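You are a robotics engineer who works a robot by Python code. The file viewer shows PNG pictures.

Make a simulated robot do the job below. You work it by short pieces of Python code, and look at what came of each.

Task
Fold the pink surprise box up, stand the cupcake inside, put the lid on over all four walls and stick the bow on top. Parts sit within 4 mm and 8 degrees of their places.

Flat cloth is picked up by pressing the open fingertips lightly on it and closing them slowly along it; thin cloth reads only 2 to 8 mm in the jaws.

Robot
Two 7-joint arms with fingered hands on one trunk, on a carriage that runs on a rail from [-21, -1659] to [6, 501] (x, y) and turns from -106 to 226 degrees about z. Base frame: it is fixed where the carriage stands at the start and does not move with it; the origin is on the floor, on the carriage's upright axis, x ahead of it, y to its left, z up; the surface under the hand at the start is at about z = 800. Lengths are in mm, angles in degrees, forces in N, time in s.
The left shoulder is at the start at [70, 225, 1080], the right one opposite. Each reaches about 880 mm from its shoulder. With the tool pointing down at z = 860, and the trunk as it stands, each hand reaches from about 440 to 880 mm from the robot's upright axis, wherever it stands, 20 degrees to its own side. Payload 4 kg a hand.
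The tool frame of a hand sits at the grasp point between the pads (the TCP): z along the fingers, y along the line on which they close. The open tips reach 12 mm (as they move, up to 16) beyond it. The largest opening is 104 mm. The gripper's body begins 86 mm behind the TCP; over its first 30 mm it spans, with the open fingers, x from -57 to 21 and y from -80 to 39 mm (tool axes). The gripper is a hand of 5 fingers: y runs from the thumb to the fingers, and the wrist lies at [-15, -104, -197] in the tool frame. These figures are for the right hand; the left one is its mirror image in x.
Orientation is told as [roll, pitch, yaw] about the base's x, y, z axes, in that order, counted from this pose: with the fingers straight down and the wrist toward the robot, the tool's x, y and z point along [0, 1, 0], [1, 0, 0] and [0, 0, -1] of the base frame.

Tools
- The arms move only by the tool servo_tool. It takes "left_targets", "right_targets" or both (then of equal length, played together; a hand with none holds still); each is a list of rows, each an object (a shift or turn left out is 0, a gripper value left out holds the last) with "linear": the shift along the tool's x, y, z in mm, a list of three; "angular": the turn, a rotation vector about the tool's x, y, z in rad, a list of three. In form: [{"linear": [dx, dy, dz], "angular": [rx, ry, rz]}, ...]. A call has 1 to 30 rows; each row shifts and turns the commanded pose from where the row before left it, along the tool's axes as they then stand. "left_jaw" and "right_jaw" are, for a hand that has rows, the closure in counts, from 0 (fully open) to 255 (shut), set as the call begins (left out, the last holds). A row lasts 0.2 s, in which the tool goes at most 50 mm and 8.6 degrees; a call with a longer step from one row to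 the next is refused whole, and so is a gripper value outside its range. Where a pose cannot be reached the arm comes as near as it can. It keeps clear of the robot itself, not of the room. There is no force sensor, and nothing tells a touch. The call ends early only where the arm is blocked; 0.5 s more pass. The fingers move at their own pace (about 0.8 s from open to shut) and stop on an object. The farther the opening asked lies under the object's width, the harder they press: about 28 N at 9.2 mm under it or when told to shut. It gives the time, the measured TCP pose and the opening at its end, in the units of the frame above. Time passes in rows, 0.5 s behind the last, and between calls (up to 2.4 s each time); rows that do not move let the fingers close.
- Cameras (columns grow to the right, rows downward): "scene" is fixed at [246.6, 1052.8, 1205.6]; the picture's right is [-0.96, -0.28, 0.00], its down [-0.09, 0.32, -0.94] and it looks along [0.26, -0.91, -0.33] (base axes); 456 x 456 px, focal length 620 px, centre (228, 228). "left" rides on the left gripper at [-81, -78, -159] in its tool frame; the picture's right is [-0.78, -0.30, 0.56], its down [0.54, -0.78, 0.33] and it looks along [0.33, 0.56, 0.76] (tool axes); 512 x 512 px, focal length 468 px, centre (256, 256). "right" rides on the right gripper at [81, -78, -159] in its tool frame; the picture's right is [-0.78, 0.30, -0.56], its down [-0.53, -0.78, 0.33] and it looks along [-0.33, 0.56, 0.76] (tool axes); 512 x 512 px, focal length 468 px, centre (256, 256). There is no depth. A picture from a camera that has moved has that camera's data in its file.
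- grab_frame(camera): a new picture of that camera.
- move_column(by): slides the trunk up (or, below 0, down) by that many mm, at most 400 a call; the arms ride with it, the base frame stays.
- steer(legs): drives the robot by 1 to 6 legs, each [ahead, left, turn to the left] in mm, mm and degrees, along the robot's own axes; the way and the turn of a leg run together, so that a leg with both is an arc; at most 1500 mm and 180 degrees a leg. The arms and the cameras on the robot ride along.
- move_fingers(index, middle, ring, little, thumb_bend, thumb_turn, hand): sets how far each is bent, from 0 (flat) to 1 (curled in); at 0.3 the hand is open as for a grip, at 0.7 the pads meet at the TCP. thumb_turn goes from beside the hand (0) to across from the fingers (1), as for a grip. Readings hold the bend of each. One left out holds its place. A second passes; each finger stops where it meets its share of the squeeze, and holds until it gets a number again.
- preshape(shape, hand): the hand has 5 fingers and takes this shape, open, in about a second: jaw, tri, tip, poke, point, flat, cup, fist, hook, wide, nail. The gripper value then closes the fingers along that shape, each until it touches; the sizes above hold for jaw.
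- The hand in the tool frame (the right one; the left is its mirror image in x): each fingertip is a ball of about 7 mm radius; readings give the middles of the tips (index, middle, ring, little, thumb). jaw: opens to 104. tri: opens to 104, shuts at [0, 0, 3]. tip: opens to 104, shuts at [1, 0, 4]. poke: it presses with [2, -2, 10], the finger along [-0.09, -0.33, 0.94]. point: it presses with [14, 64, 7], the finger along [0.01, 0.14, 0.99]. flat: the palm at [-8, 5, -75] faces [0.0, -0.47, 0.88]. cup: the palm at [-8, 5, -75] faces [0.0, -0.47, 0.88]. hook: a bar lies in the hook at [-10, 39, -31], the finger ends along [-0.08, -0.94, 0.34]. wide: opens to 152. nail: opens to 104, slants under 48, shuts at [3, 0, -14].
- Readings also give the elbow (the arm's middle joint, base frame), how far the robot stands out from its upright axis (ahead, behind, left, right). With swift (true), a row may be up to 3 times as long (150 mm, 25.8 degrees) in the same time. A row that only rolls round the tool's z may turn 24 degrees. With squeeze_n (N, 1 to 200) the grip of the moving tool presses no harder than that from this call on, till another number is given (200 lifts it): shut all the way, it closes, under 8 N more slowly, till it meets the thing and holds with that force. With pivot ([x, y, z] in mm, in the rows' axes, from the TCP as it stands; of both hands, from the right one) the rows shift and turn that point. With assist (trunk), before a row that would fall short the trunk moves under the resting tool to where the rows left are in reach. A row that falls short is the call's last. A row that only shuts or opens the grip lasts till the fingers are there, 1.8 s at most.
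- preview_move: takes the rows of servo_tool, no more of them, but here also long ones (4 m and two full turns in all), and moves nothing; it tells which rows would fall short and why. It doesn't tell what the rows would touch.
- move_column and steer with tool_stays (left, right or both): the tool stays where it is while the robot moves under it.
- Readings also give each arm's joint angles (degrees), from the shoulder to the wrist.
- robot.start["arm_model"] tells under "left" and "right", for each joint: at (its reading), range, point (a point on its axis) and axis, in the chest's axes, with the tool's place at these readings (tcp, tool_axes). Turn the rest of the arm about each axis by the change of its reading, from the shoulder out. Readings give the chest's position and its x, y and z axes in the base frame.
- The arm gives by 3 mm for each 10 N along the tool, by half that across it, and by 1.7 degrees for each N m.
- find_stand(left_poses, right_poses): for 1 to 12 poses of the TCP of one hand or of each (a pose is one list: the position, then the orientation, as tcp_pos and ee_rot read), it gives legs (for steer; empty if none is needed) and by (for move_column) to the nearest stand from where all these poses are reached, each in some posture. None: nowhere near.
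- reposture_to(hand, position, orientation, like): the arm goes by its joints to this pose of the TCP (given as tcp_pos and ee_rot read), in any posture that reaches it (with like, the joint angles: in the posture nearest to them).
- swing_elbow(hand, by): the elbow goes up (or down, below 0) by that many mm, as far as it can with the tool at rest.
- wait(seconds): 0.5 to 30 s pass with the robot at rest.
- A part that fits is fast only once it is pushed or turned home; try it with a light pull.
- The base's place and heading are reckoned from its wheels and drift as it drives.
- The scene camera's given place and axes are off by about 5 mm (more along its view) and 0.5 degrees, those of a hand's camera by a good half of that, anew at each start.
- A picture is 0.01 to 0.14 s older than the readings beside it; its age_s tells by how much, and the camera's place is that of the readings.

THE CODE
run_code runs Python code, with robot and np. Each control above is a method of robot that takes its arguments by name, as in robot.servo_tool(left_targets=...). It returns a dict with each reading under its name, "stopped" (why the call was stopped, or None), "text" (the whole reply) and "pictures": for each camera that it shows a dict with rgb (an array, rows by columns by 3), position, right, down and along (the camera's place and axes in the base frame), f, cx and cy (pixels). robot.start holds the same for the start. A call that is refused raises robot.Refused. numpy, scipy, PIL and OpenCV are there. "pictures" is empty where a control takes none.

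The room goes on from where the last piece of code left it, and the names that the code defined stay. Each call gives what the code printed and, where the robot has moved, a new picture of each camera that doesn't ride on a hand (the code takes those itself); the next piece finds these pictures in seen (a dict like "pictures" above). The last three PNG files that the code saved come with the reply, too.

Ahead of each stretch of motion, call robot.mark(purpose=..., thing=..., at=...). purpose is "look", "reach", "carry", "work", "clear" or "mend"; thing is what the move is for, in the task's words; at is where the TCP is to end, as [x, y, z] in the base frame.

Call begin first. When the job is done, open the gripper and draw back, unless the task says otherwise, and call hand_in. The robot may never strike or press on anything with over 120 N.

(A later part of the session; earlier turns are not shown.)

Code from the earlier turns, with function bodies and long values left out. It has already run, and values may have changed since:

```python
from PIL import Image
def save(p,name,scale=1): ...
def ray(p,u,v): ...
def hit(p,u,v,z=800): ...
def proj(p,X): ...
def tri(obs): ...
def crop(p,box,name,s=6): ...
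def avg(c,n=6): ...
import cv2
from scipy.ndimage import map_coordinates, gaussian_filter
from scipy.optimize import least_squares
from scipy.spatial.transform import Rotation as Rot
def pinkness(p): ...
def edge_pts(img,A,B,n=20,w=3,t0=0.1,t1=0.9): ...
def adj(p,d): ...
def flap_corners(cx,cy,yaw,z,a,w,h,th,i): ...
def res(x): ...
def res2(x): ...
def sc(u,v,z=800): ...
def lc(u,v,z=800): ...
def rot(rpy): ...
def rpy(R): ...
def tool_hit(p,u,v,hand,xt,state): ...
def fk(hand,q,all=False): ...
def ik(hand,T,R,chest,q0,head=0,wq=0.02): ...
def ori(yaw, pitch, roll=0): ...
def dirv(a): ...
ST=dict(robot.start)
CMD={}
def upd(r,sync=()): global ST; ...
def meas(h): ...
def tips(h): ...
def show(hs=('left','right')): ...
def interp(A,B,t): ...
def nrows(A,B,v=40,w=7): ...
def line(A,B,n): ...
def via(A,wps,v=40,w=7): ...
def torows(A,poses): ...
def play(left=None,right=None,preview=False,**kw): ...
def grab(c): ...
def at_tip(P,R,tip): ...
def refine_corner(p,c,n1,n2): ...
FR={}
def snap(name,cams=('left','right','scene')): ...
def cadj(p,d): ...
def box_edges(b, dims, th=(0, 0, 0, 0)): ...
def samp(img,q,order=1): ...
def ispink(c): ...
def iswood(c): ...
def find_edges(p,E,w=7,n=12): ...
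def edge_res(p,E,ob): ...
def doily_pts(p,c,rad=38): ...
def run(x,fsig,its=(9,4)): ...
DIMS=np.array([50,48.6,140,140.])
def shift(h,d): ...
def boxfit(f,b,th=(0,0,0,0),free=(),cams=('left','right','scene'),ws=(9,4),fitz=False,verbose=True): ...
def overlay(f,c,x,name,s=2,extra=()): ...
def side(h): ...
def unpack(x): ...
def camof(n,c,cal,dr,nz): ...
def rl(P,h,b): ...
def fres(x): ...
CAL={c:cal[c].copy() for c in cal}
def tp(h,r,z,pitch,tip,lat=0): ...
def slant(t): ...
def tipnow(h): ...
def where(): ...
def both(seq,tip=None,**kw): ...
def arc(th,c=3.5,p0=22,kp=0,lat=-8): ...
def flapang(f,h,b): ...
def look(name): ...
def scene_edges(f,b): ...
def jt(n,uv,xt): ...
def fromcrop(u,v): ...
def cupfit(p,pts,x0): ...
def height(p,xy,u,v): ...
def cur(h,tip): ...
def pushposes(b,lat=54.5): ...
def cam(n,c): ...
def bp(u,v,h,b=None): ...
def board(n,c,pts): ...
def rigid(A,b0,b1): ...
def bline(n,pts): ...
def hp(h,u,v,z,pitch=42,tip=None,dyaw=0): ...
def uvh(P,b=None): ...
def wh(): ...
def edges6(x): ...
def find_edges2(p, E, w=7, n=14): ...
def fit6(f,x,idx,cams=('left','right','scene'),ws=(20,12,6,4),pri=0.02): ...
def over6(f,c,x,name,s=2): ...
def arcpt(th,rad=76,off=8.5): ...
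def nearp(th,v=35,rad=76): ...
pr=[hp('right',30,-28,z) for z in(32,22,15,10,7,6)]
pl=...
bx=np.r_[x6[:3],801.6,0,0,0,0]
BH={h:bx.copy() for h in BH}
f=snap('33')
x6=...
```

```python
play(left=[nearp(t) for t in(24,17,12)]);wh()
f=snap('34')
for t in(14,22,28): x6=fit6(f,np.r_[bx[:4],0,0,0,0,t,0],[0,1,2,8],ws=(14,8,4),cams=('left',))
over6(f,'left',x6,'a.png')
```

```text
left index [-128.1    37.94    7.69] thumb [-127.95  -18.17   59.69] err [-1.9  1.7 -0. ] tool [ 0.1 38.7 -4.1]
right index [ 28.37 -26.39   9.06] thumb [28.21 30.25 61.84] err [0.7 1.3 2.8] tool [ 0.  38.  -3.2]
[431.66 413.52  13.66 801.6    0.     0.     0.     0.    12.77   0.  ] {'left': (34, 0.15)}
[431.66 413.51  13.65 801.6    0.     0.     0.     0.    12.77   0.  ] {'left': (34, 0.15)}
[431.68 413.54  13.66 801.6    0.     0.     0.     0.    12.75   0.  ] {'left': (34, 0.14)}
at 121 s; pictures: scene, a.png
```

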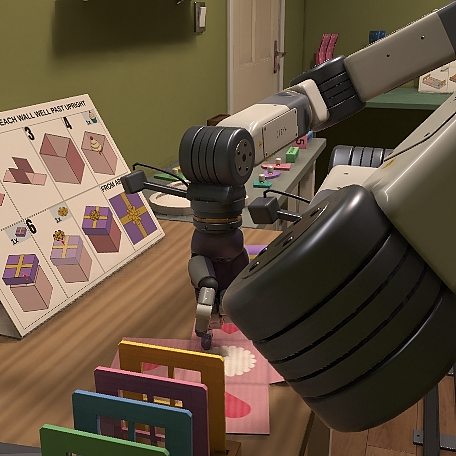

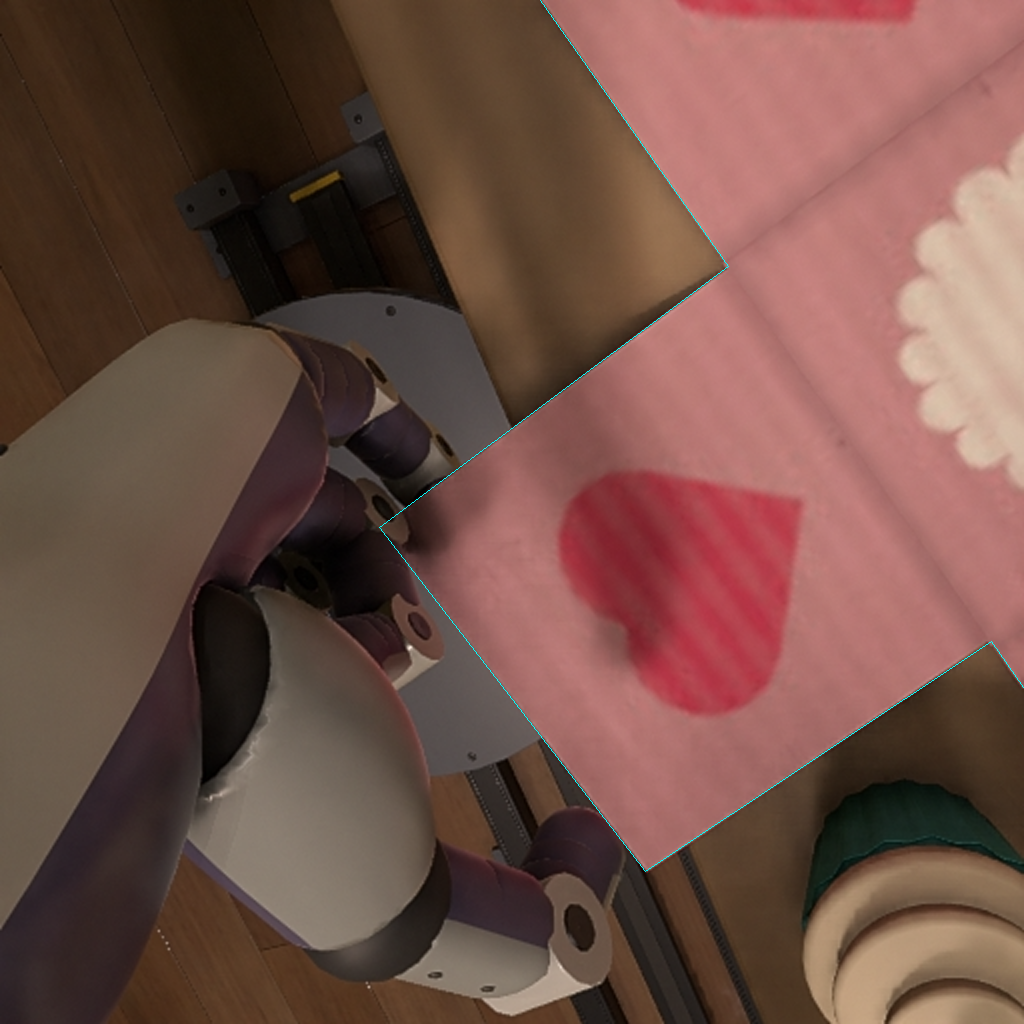

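```python
bx=np.array([431.7,413.6,13.6,801.6,0,0,0,0]);BH={h:bx.copy() for h in BH}
RA=hp('right',0,-152,14,40)
robot.mark(purpose='reach',thing='right wall of the pink box, to get under it',at=[float(x) for x in RA[0]])
pr=via(CMD['right'],[hp('right',26,-40,35),hp('right',8,-120,42,40),hp('right',2,-150,34,40)],v=25)
pl=via(CMD['left'],[hp('left',-129,30,10,65)],v=25,w=4)
play(left=pl,right=pr);wh()
for h in('right','left'): upd(robot.move_fingers(thumb_turn=0.15,thumb_bend=0.3,hand=h))
wh();print(ST['left_fingertips'],ST['right_fingertips'],ST['right_bend'])
f=snap('35');save(f['left'],'a.png',2);save(f['right'],'b.png',2)
```

```text
left index [-129.64   31.44    8.52] thumb [-129.83   -0.13   78.21] err [-0.8  0.7  0.1] tool [ 0.1 38.7 -4.1]
right index [   2.38 -150.69   33.52] thumb [  1.98 -92.61  84.7 ] err [ 0.3 -0.4  0.9] tool [ 0.  38.  -3.2]
left index [-129.41   31.69    8.32] thumb [-106.46  -15.1    96.97] err [-0.5  0.9 -0.1] tool [ 0.1 38.7 -4.1]
right index [   1.36 -150.5    34.07] thumb [ 82.32 -99.68 113.13] err [-0.6 -0.2  1.4] tool [ 0.  38.  -3.2]
[[0.1, 38.7, -4.1], [9.3, -4.1, -47.3], [24.6, -7.2, -55.5], [37.0, -8.4, -61.8], [-23.3, -61.3, 1.0]] [[0.0, 38.0, -3.2], [-8.6, -2.7, -47.6], [-25.7, -6.9, -55.7], [-37.1, -7.0, -61.3], [81.0, -51.8, -30.8]] [0.49, 0.93, 0.95, 0.96, 0.34, 0.44]
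at 126 s; pictures: scene, a.png, b.png
```

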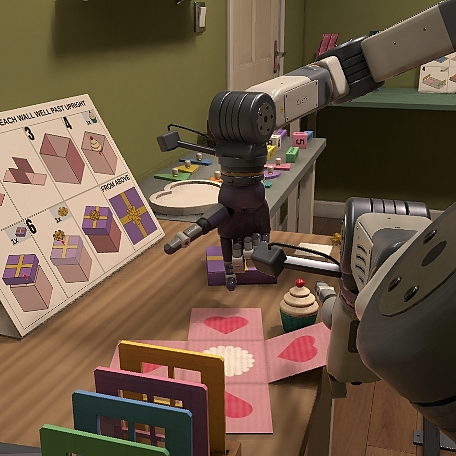

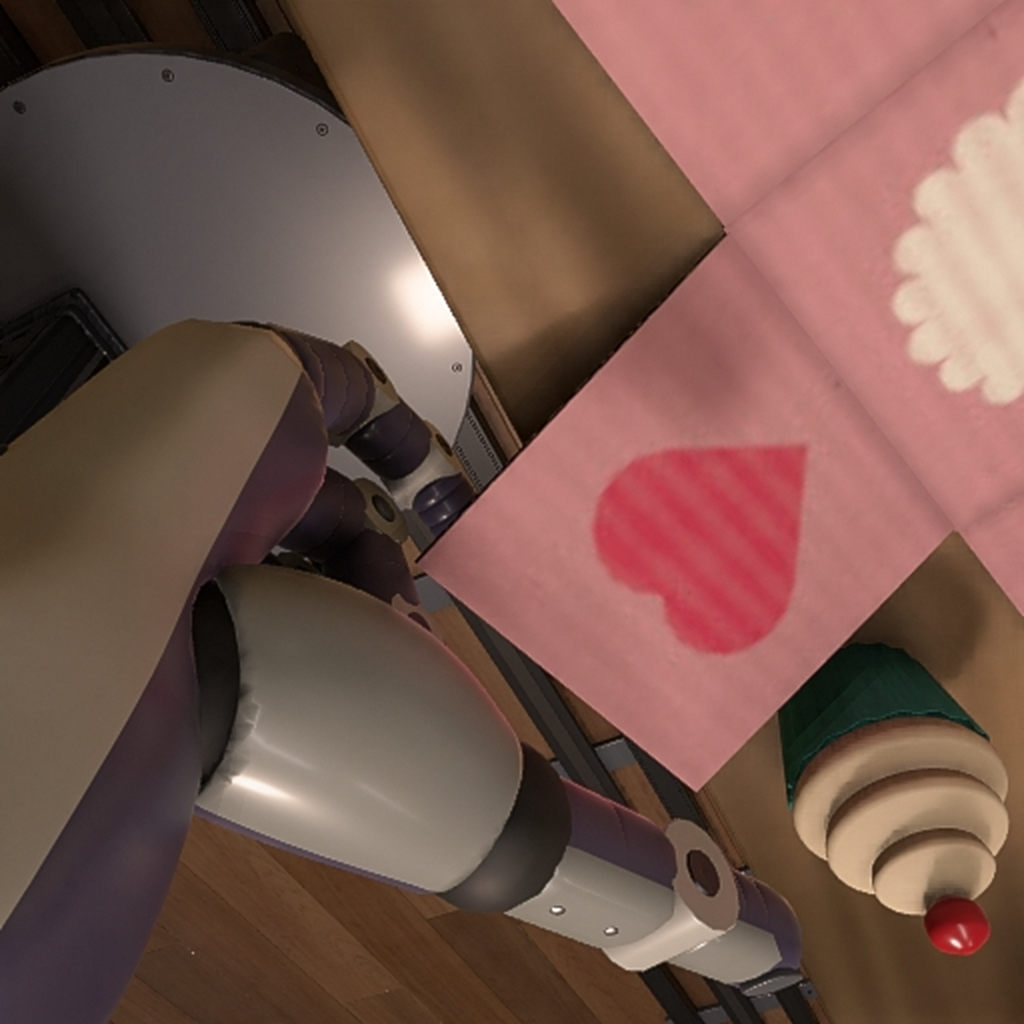

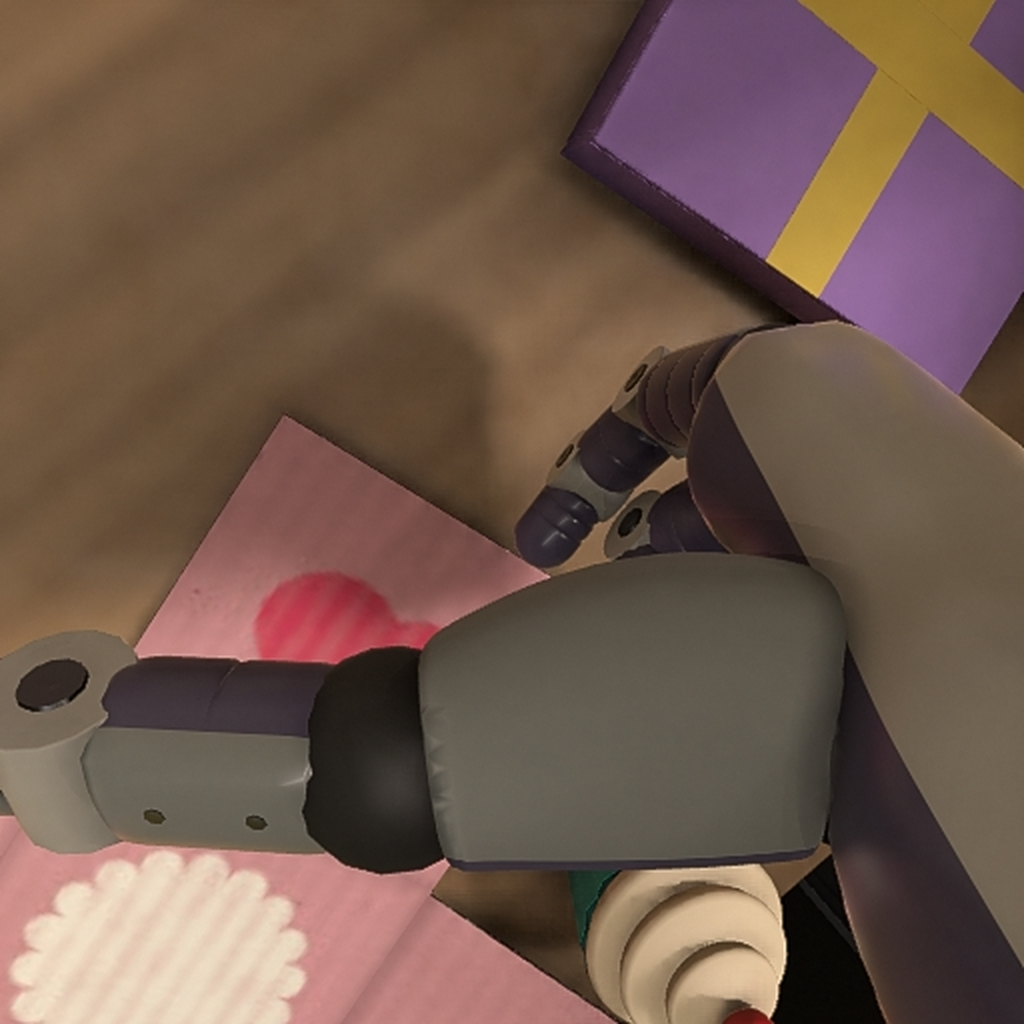

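```python
robot.mark(purpose='work',thing='pink box, tilt the sheet to raise the right flap',at=[float(x) for x in hp('left',-124,30,58,65)[0]])
pl=[hp('left',u,30,z,65) for u,z in((-129,16),(-128,27),(-126.5,39),(-125,50),(-124,58))]
pr=[hp('right',0,-150,z,39) for z in(28,21,15,11,10)]
play(left=pl,right=pr);wh();print(ST['left_fingertips'][4],ST['right_fingertips'][4],ST['left_bend'],ST['right_bend'])
f=snap('36');x6=fit6(f,[435,414,13.6,825,0,10,0,0,12,0],[0,1,2,3,4,5,8])
over6(f,'left',x6,'a.png');over6(f,'right',x6,'b.png');over6(f,'scene',x6,'c.png')
for i,(A,B) in enumerate(edges6(x6)):
    if i%3==1: print(i//3,uvh(A),uvh(B))
```

```text
left index [-124.47   32.96   57.02] thumb [-38.74  23.65 150.8 ] err [-0.5  2.2  0.6] tool [ 0.1 38.7 -4.1]
right index [   0.53 -150.59   10.22] thumb [ 103.01 -126.52  102.73] err [ 0.6 -0.3  1.6] tool [ 0.  38.  -3.2]
[-86.0, -49.9, -35.2] [102.0, -39.3, -60.3] [0.5, 0.93, 0.95, 0.96, 0.34, 0.39] [0.49, 0.93, 0.95, 0.96, 0.33, 0.16]
[435.31 414.11  16.11 814.53  -0.12   5.65   0.     0.    27.11   0.  ] {'left': (33, 0.25), 'right': (17, 0.24), 'scene': (95, 0.41)}
0 [144.95 -42.82   0.86] [140.68  54.29   0.65]
1 [ 47.19 141.69   9.32] [-52.23 137.33  19.16]
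2 [-123.83   42.8    68.05] [-119.56  -54.31   68.25]
3 [ -39.93 -142.39   19.75] [  59.49 -138.04    9.91]
at 127 s; pictures: scene, a.png, b.png, c.png
```

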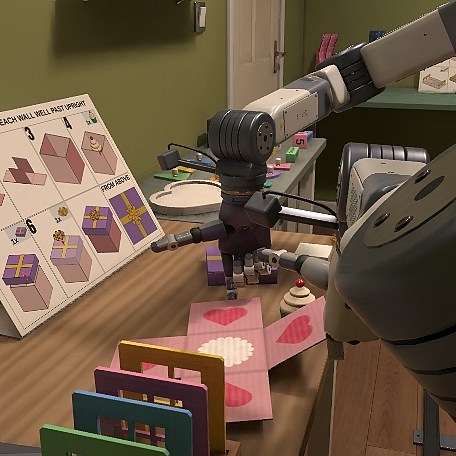

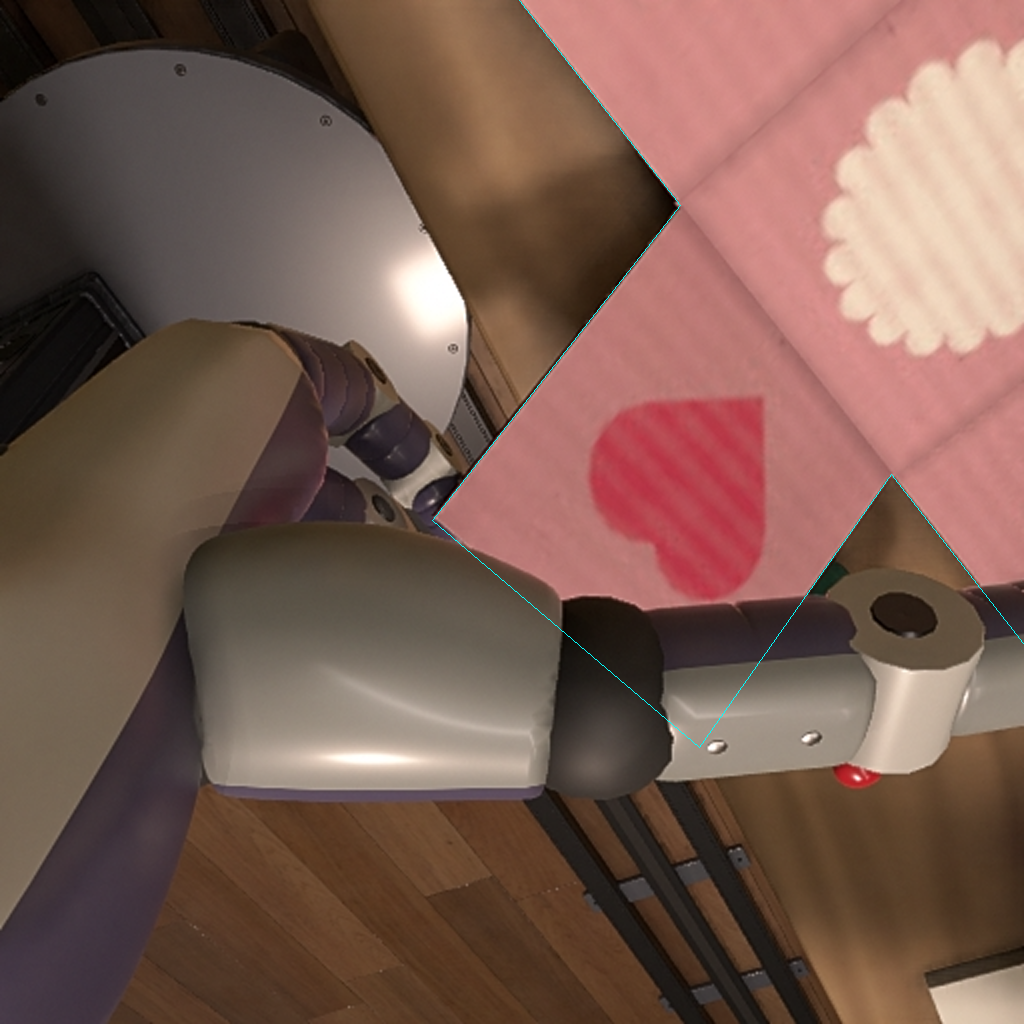

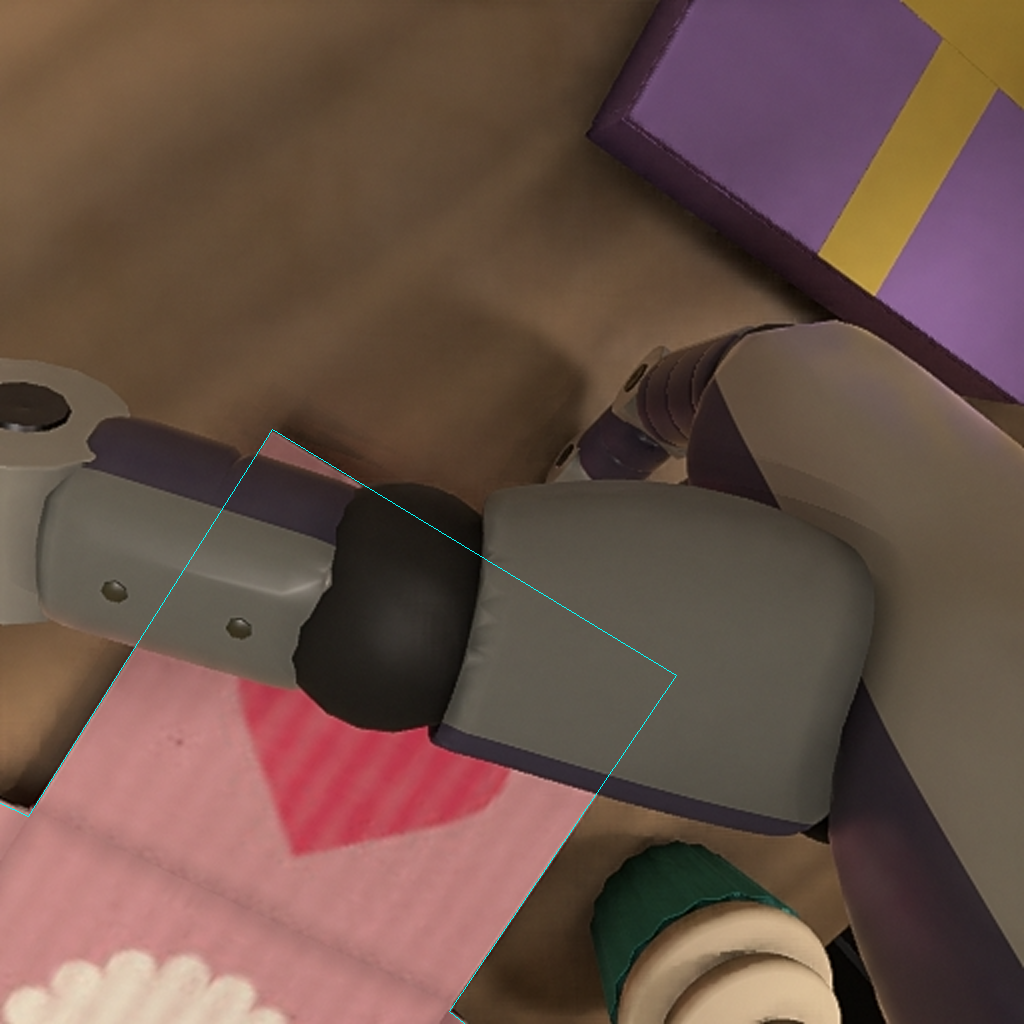

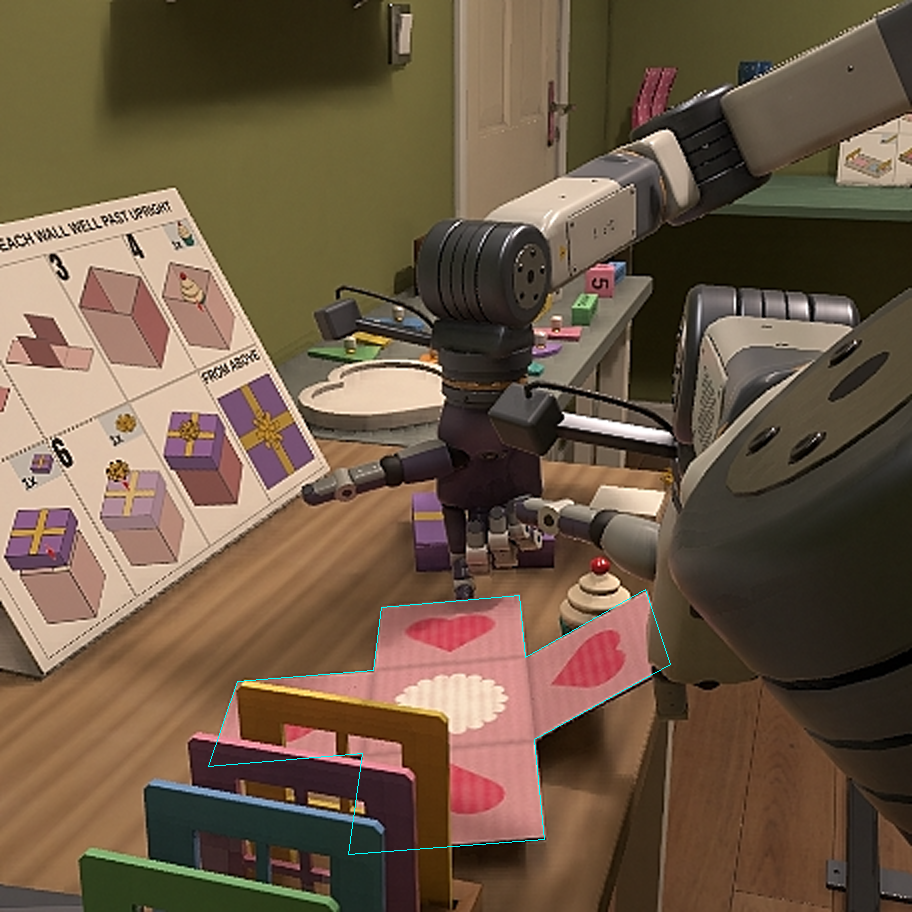

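```python
x35=fit6(FR['35'],np.r_[bx[:4],0,0,0,0,22,0],[0,1,2,8],ws=(14,8,4))
pl=[hp('left',-122,30,62,65),hp('left',-119.5,30,66,65)]
pr=[hp('right',0,-149,8,39),hp('right',0,-145,7.5,39),hp('right',0,-138,7.5,39),hp('right',0,-131,7.5,39),hp('right',0,-126,8,39)]
robot.mark(purpose='reach',thing='right wall of the pink box, finger under it',at=[float(x) for x in pr[-1][0]])
play(left=pl,right=pr);wh()
f=snap('37');x6=fit6(f,x6+[2,0,0,3,0,1,0,0,0,0],[0,1,2,3,4,5,8])
over6(f,'left',x6,'a.png');over6(f,'scene',x6,'c.png')
for i,(A,B) in enumerate(edges6(x6)):
    if i%3==1: print(i//3,uvh(A),uvh(B))
```

```text
[434.59 414.54  16.   801.6    0.     0.     0.     0.    21.36   0.  ] {'left': (36, 1.03), 'right': (31, 0.59), 'scene': (87, 0.75)}
left index [-119.23   33.66   63.22] thumb [-15.69  51.95 157.19] err [ 0.2  2.9 -1.2] tool [ 0.1 38.7 -4.1]
right index [  -0.4  -125.28    7.52] thumb [ 102.12 -101.39  100.03] err [-0.3  1.   0.9] tool [ 0.  38.  -3.2]
[440.06 416.26  15.79 815.56  -0.93   6.78   0.     0.    26.64   0.  ] {'left': (29, 0.46), 'right': (23, 0.78), 'scene': (92, 1.02)}
0 [149.58 -42.75  -0.19] [145.77  54.36  -1.76]
1 [ 52.88 142.35   7.4 ] [-46.35 138.64  19.21]
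2 [-117.86   45.18   70.25] [-114.05  -51.93   71.82]
3 [ -35.38 -141.1    23.73] [  63.85 -137.4    11.92]
at 129 s; pictures: scene, a.png, c.png
```

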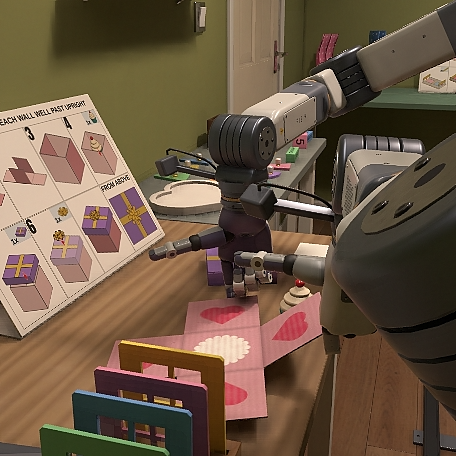

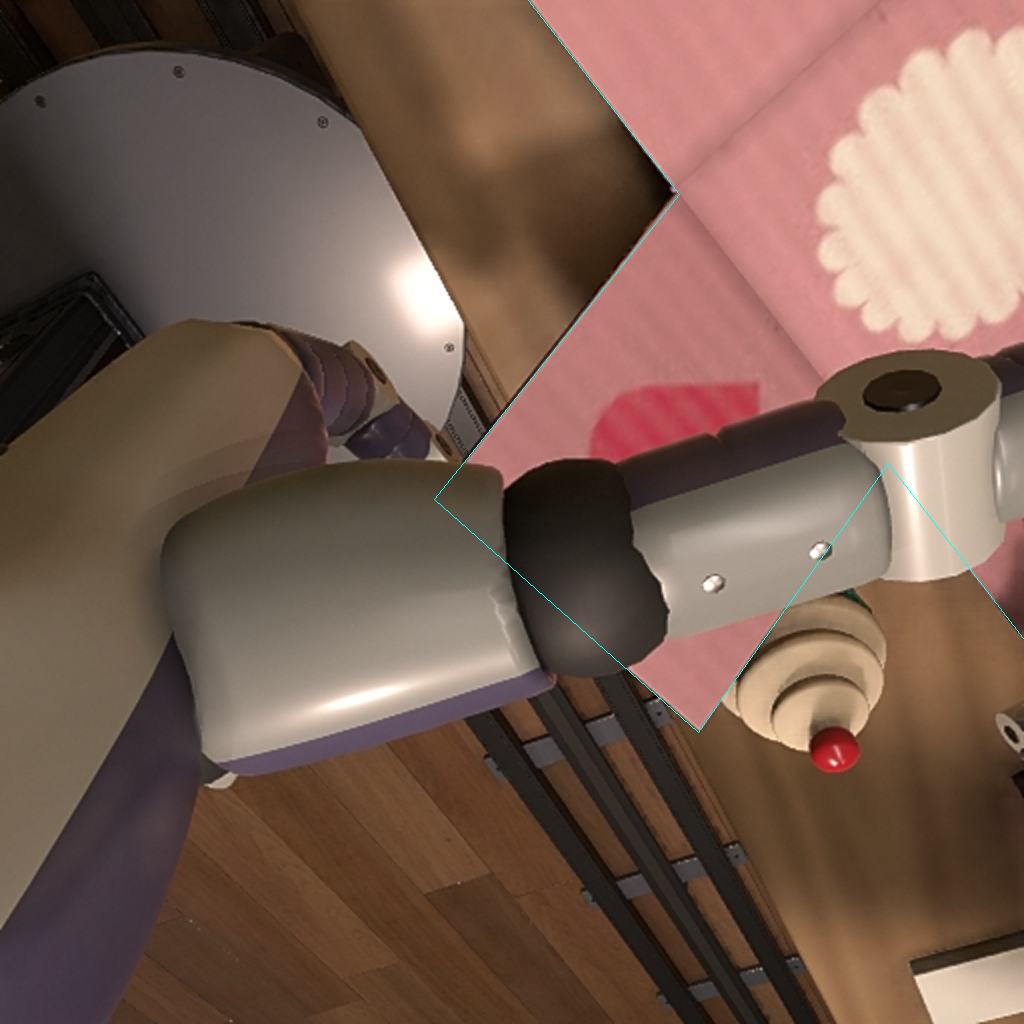

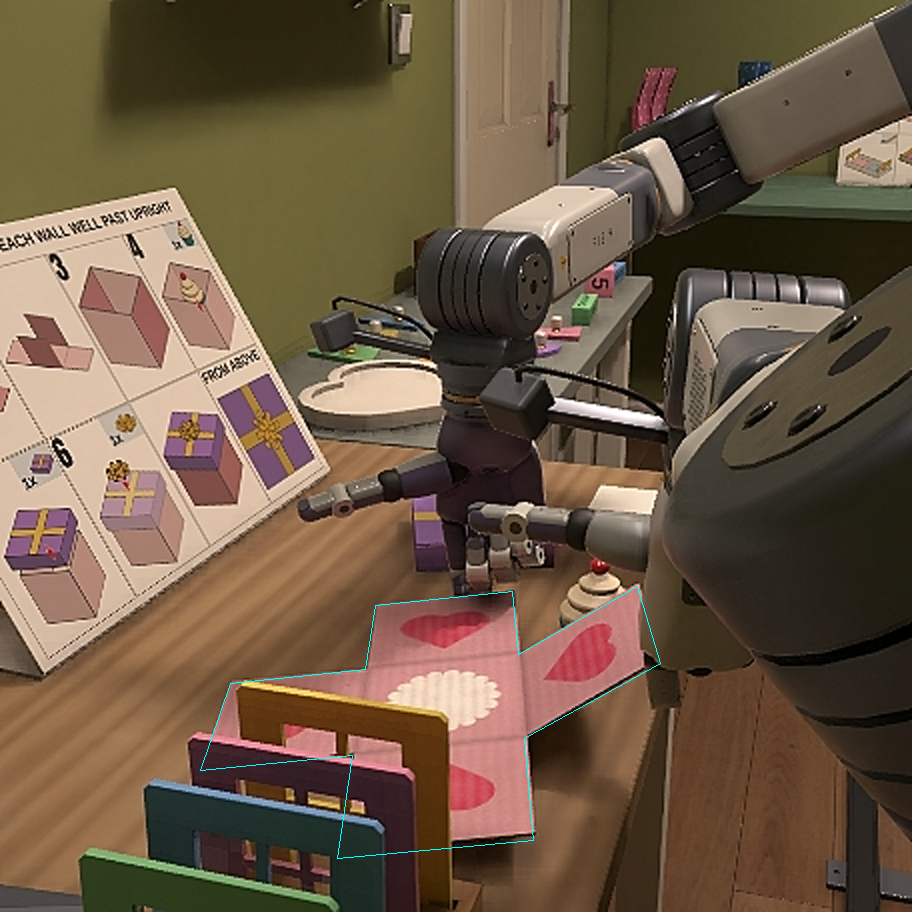

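```python
pl=[hp('left',u,v,z,p) for u,v,z,p in((-121,31,52,65),(-123,32,38,65),(-124,34,26,65),(-124,46,21,63),(-123,62,24,60),(-118,72,38,56))]
bx=np.array([439.5,416.3,15.8,801.6,0,0,0,0]);BH={h:bx.copy() for h in BH}
pl+=via(pl[-1],[hp('left',-85,72,52,50),hp('left',-25,52,48,42),hp('left',5,40,30,39)],v=28,w=6)
robot.mark(purpose='reach',thing='base of the pink box, to hold it down',at=[float(x) for x in hp('left',8,38,8,39)[0]])
play(left=pl);wh()
f=snap('38');x6=fit6(f,[439.5,416.3,15.8,809,-3.5,0,0,0,21,0],[0,1,2,3,4,5,8])
over6(f,'left',x6,'a.png');over6(f,'right',x6,'b.png');over6(f,'scene',x6,'c.png')
```

```text
left index [ 3.98 42.75 28.53] thumb [108.13  17.76 120.26] err [-1.   1.3 -0.4] tool [ 0.1 38.7 -4.1]
right index [ -13.15 -125.51    7.62] thumb [  90.18 -105.39  100.13] err [0.  1.2 1. ] tool [ 0.  38.  -3.2]
[440.14 417.87  15.87 808.76  -3.19   0.12   0.     0.    26.14   0.  ] {'left': (71, 0.22), 'right': (24, 0.8), 'scene': (75, 0.43)}
at 132 s; pictures: scene, a.png, b.png, c.png
```

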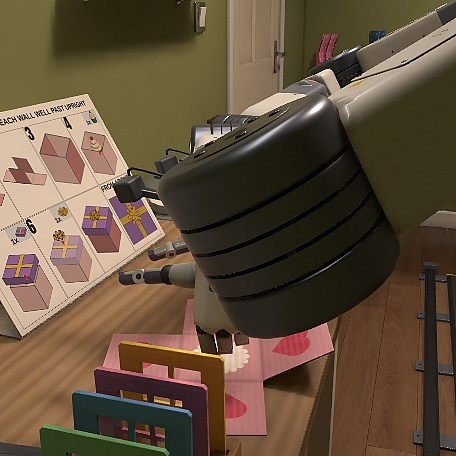

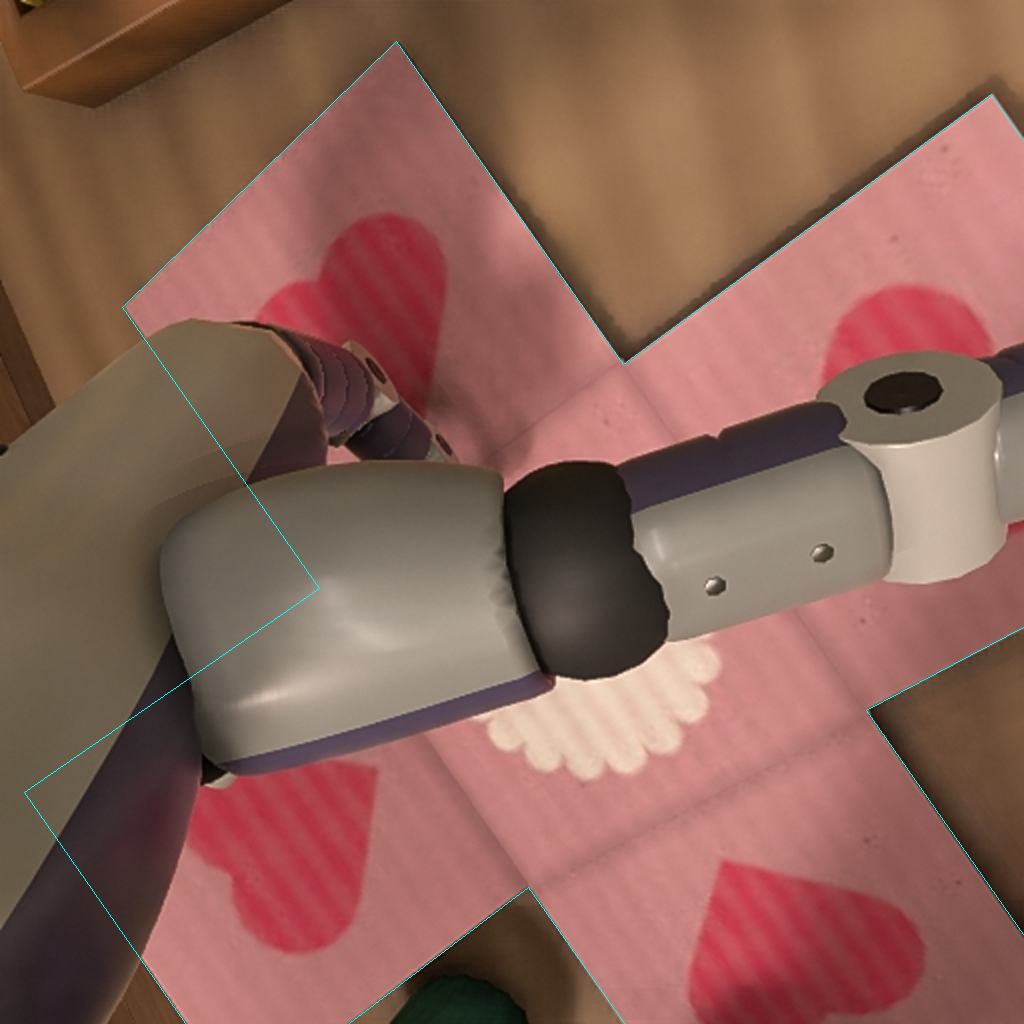

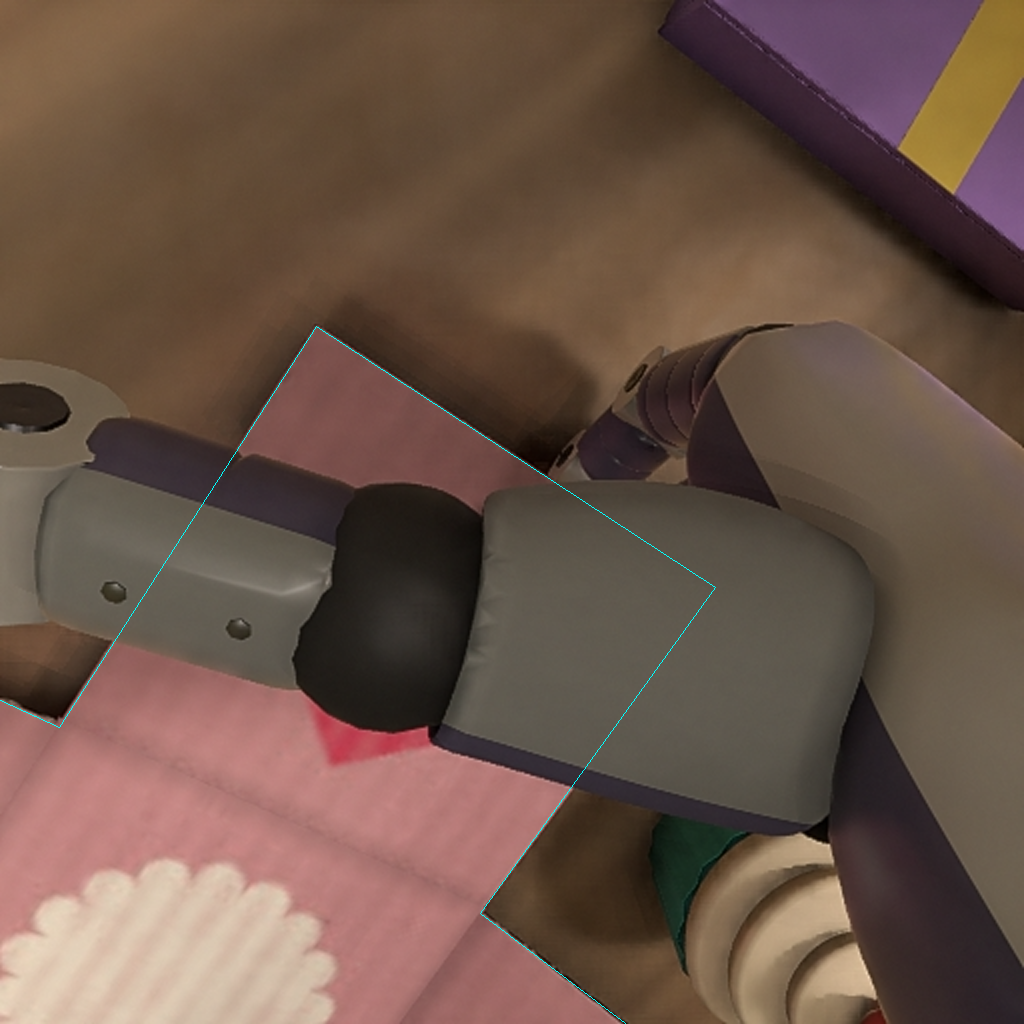

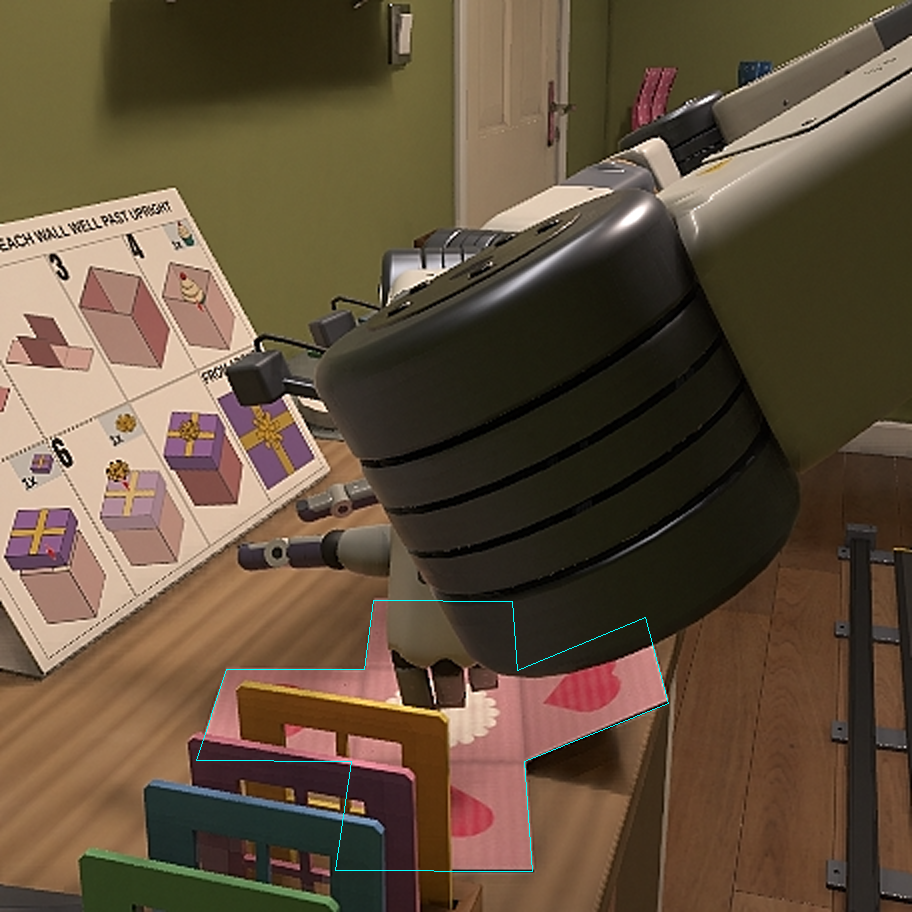

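```python
bx=np.array([440.1,417.7,15.85,801.6,0,0,0,0]);BH={h:bx.copy() for h in BH}
NT=np.array([0,38,-3.6])
def widep(h,th,u,rad=76):
    r,z=arcpt(th,rad,8.6);p=39+19*np.clip((th-12)/80,0,1)
    return hp(h,u,r if h=='left' else -r,z,p)
print(uvh(CMD['right'][0]+CMD['right'][1]@NT),arcpt(11))
pl=[hp('left',0,37,z,39) for z in(22,14,9,7)]
pr=[CMD['right']]*3+[widep('right',t,-13) for t in(12,17,25,35,46,57,68,79,89,97,101)]
robot.mark(purpose='work',thing='right wall of the pink box, bend it past upright',at=[float(x) for x in pr[-1][0]])
play(left=pl,right=pr);wh()
f=snap('39');x6=fit6(f,np.r_[bx[:4],0,0,0,0,26,100],[0,1,2,8,9],ws=(14,8,4))
over6(f,'left',x6,'a.png');over6(f,'right',x6,'b.png');over6(f,'scene',x6,'c.png')
```

```text
[ -14.17 -128.16    7.  ] (np.float64(126.2255424027231), np.float64(7.657652589312262))
left index [ 0.44 38.82  9.41] thumb [104.63  15.29  98.97] err [ 0.7  2.7 -0. ] tool [ 0.4 35.8 -4.8]
right index [-11.79 -42.37  78.59] thumb [ 90.55 -49.53 174.06] err [1.4 1.4 0.9] tool [ 0.  38.  -3.2]
[440.86 417.64  16.35 801.6    0.     0.     0.     0.    31.65  76.14] {'left': (49, 0.19), 'right': (15, 1.18), 'scene': (44, 0.93)}
at 135 s; pictures: scene, a.png, b.png, c.png
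```

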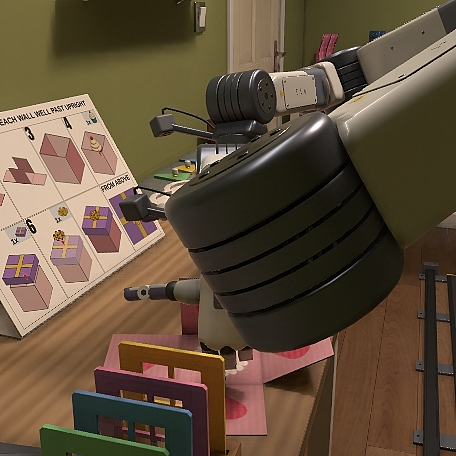

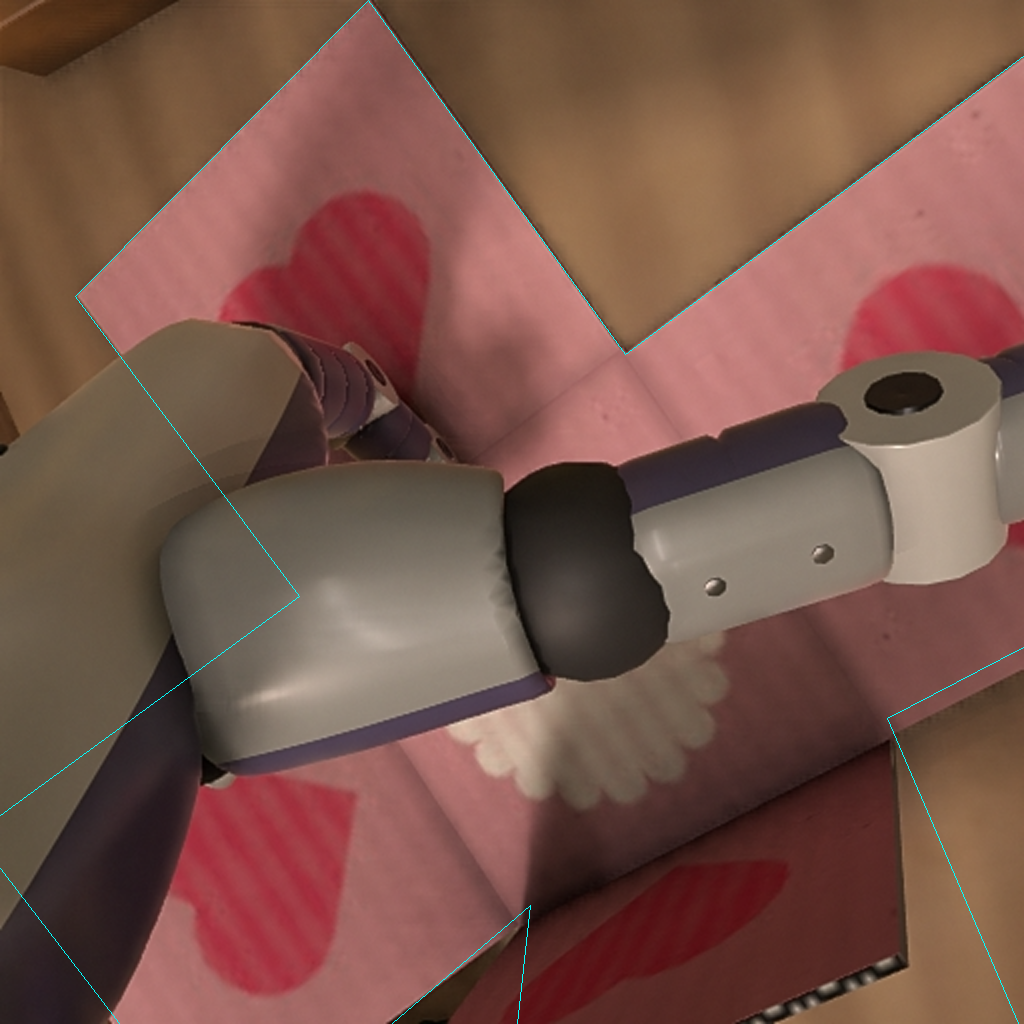

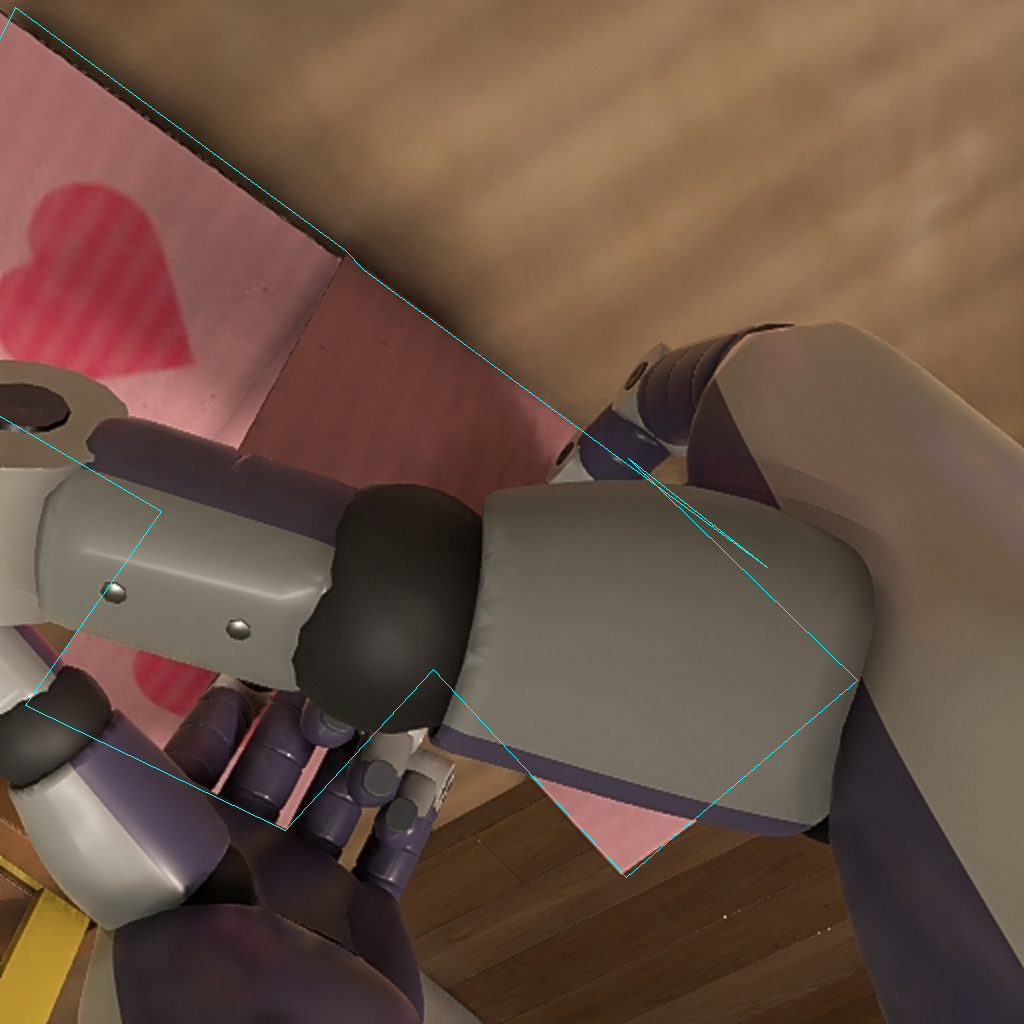

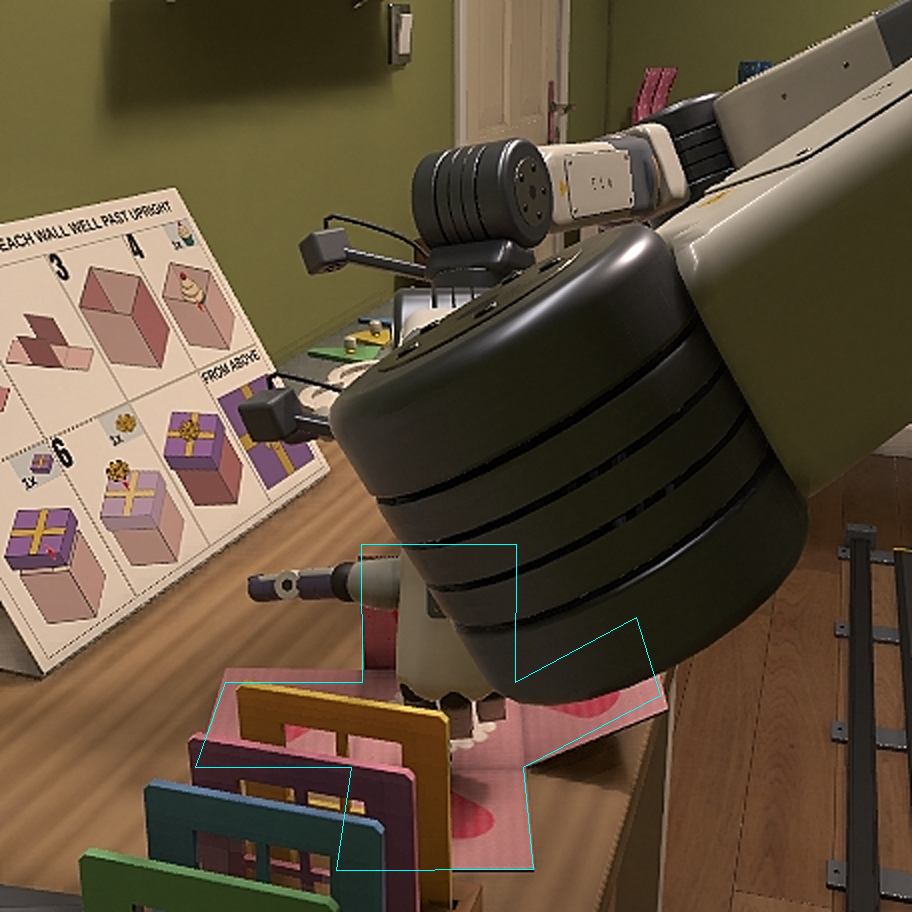

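```python
def corners6(x):
    E=edges6(x);return [[E[3*i][0],E[3*i][1],E[3*i+1][1],E[3*i+2][1]] for i in range(4)]
def fitpts(f,x,idx,pts,edges=('left','right','scene'),ws=(6,4),wt=2):
    # pts: (camera, flap, corner index, u, v) in 2x pixels
    x=np.array(x,float);ps={c:cadj(f[c],CAL[c]) for c in('left','right','scene') if c in f}
    def pr(xx):
        Cn=corners6(xx);return np.concatenate([(proj(ps[c],Cn[i][j])-np.array([u,v])/2)*wt for c,i,j,u,v in pts])
    def g0(y):
        xx=x.copy();xx[idx]=y;return np.r_[pr(xx),(y-x[idx])*.05]
    x[idx]=least_squares(g0,x[idx]).x
    for w in ws:
        OB={c:find_edges2(ps[c],edges6(x),w=w) for c in edges}
        def g(y):
            xx=x.copy();xx[idx]=y
            return np.concatenate([edge_res(ps[c],edges6(xx),OB[c])*.5 for c in edges]+[pr(xx),(y-x[idx])*.02])
        x[idx]=least_squares(g,x[idx],loss='soft_l1').x
    print(x,pr(x)/wt);return x
x6=fitpts(f,np.r_[bx[:4],-3,0,0,0,26,100],[0,1,2,3,4,7,8,9],[('left',3,3,890,740),('left',3,2,903,951),('left',1,0,627,353),('left',1,1,370,2),('left',1,2,77,297),('right',2,1,624,875),('right',3,3,342,258)])
over6(f,'left',x6,'a.png');over6(f,'right',x6,'b.png')
```

```text
[440.7  417.84  16.33 806.03  -5.31   0.     0.     4.89  27.94  96.95] [ 0.8  -1.89 -2.09  0.41 -1.14  0.74 -0.25 -1.38  0.09 -0.08 -0.54 -0.36
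 -0.51  1.11]
at 135 s; pictures: a.png, b.png
```

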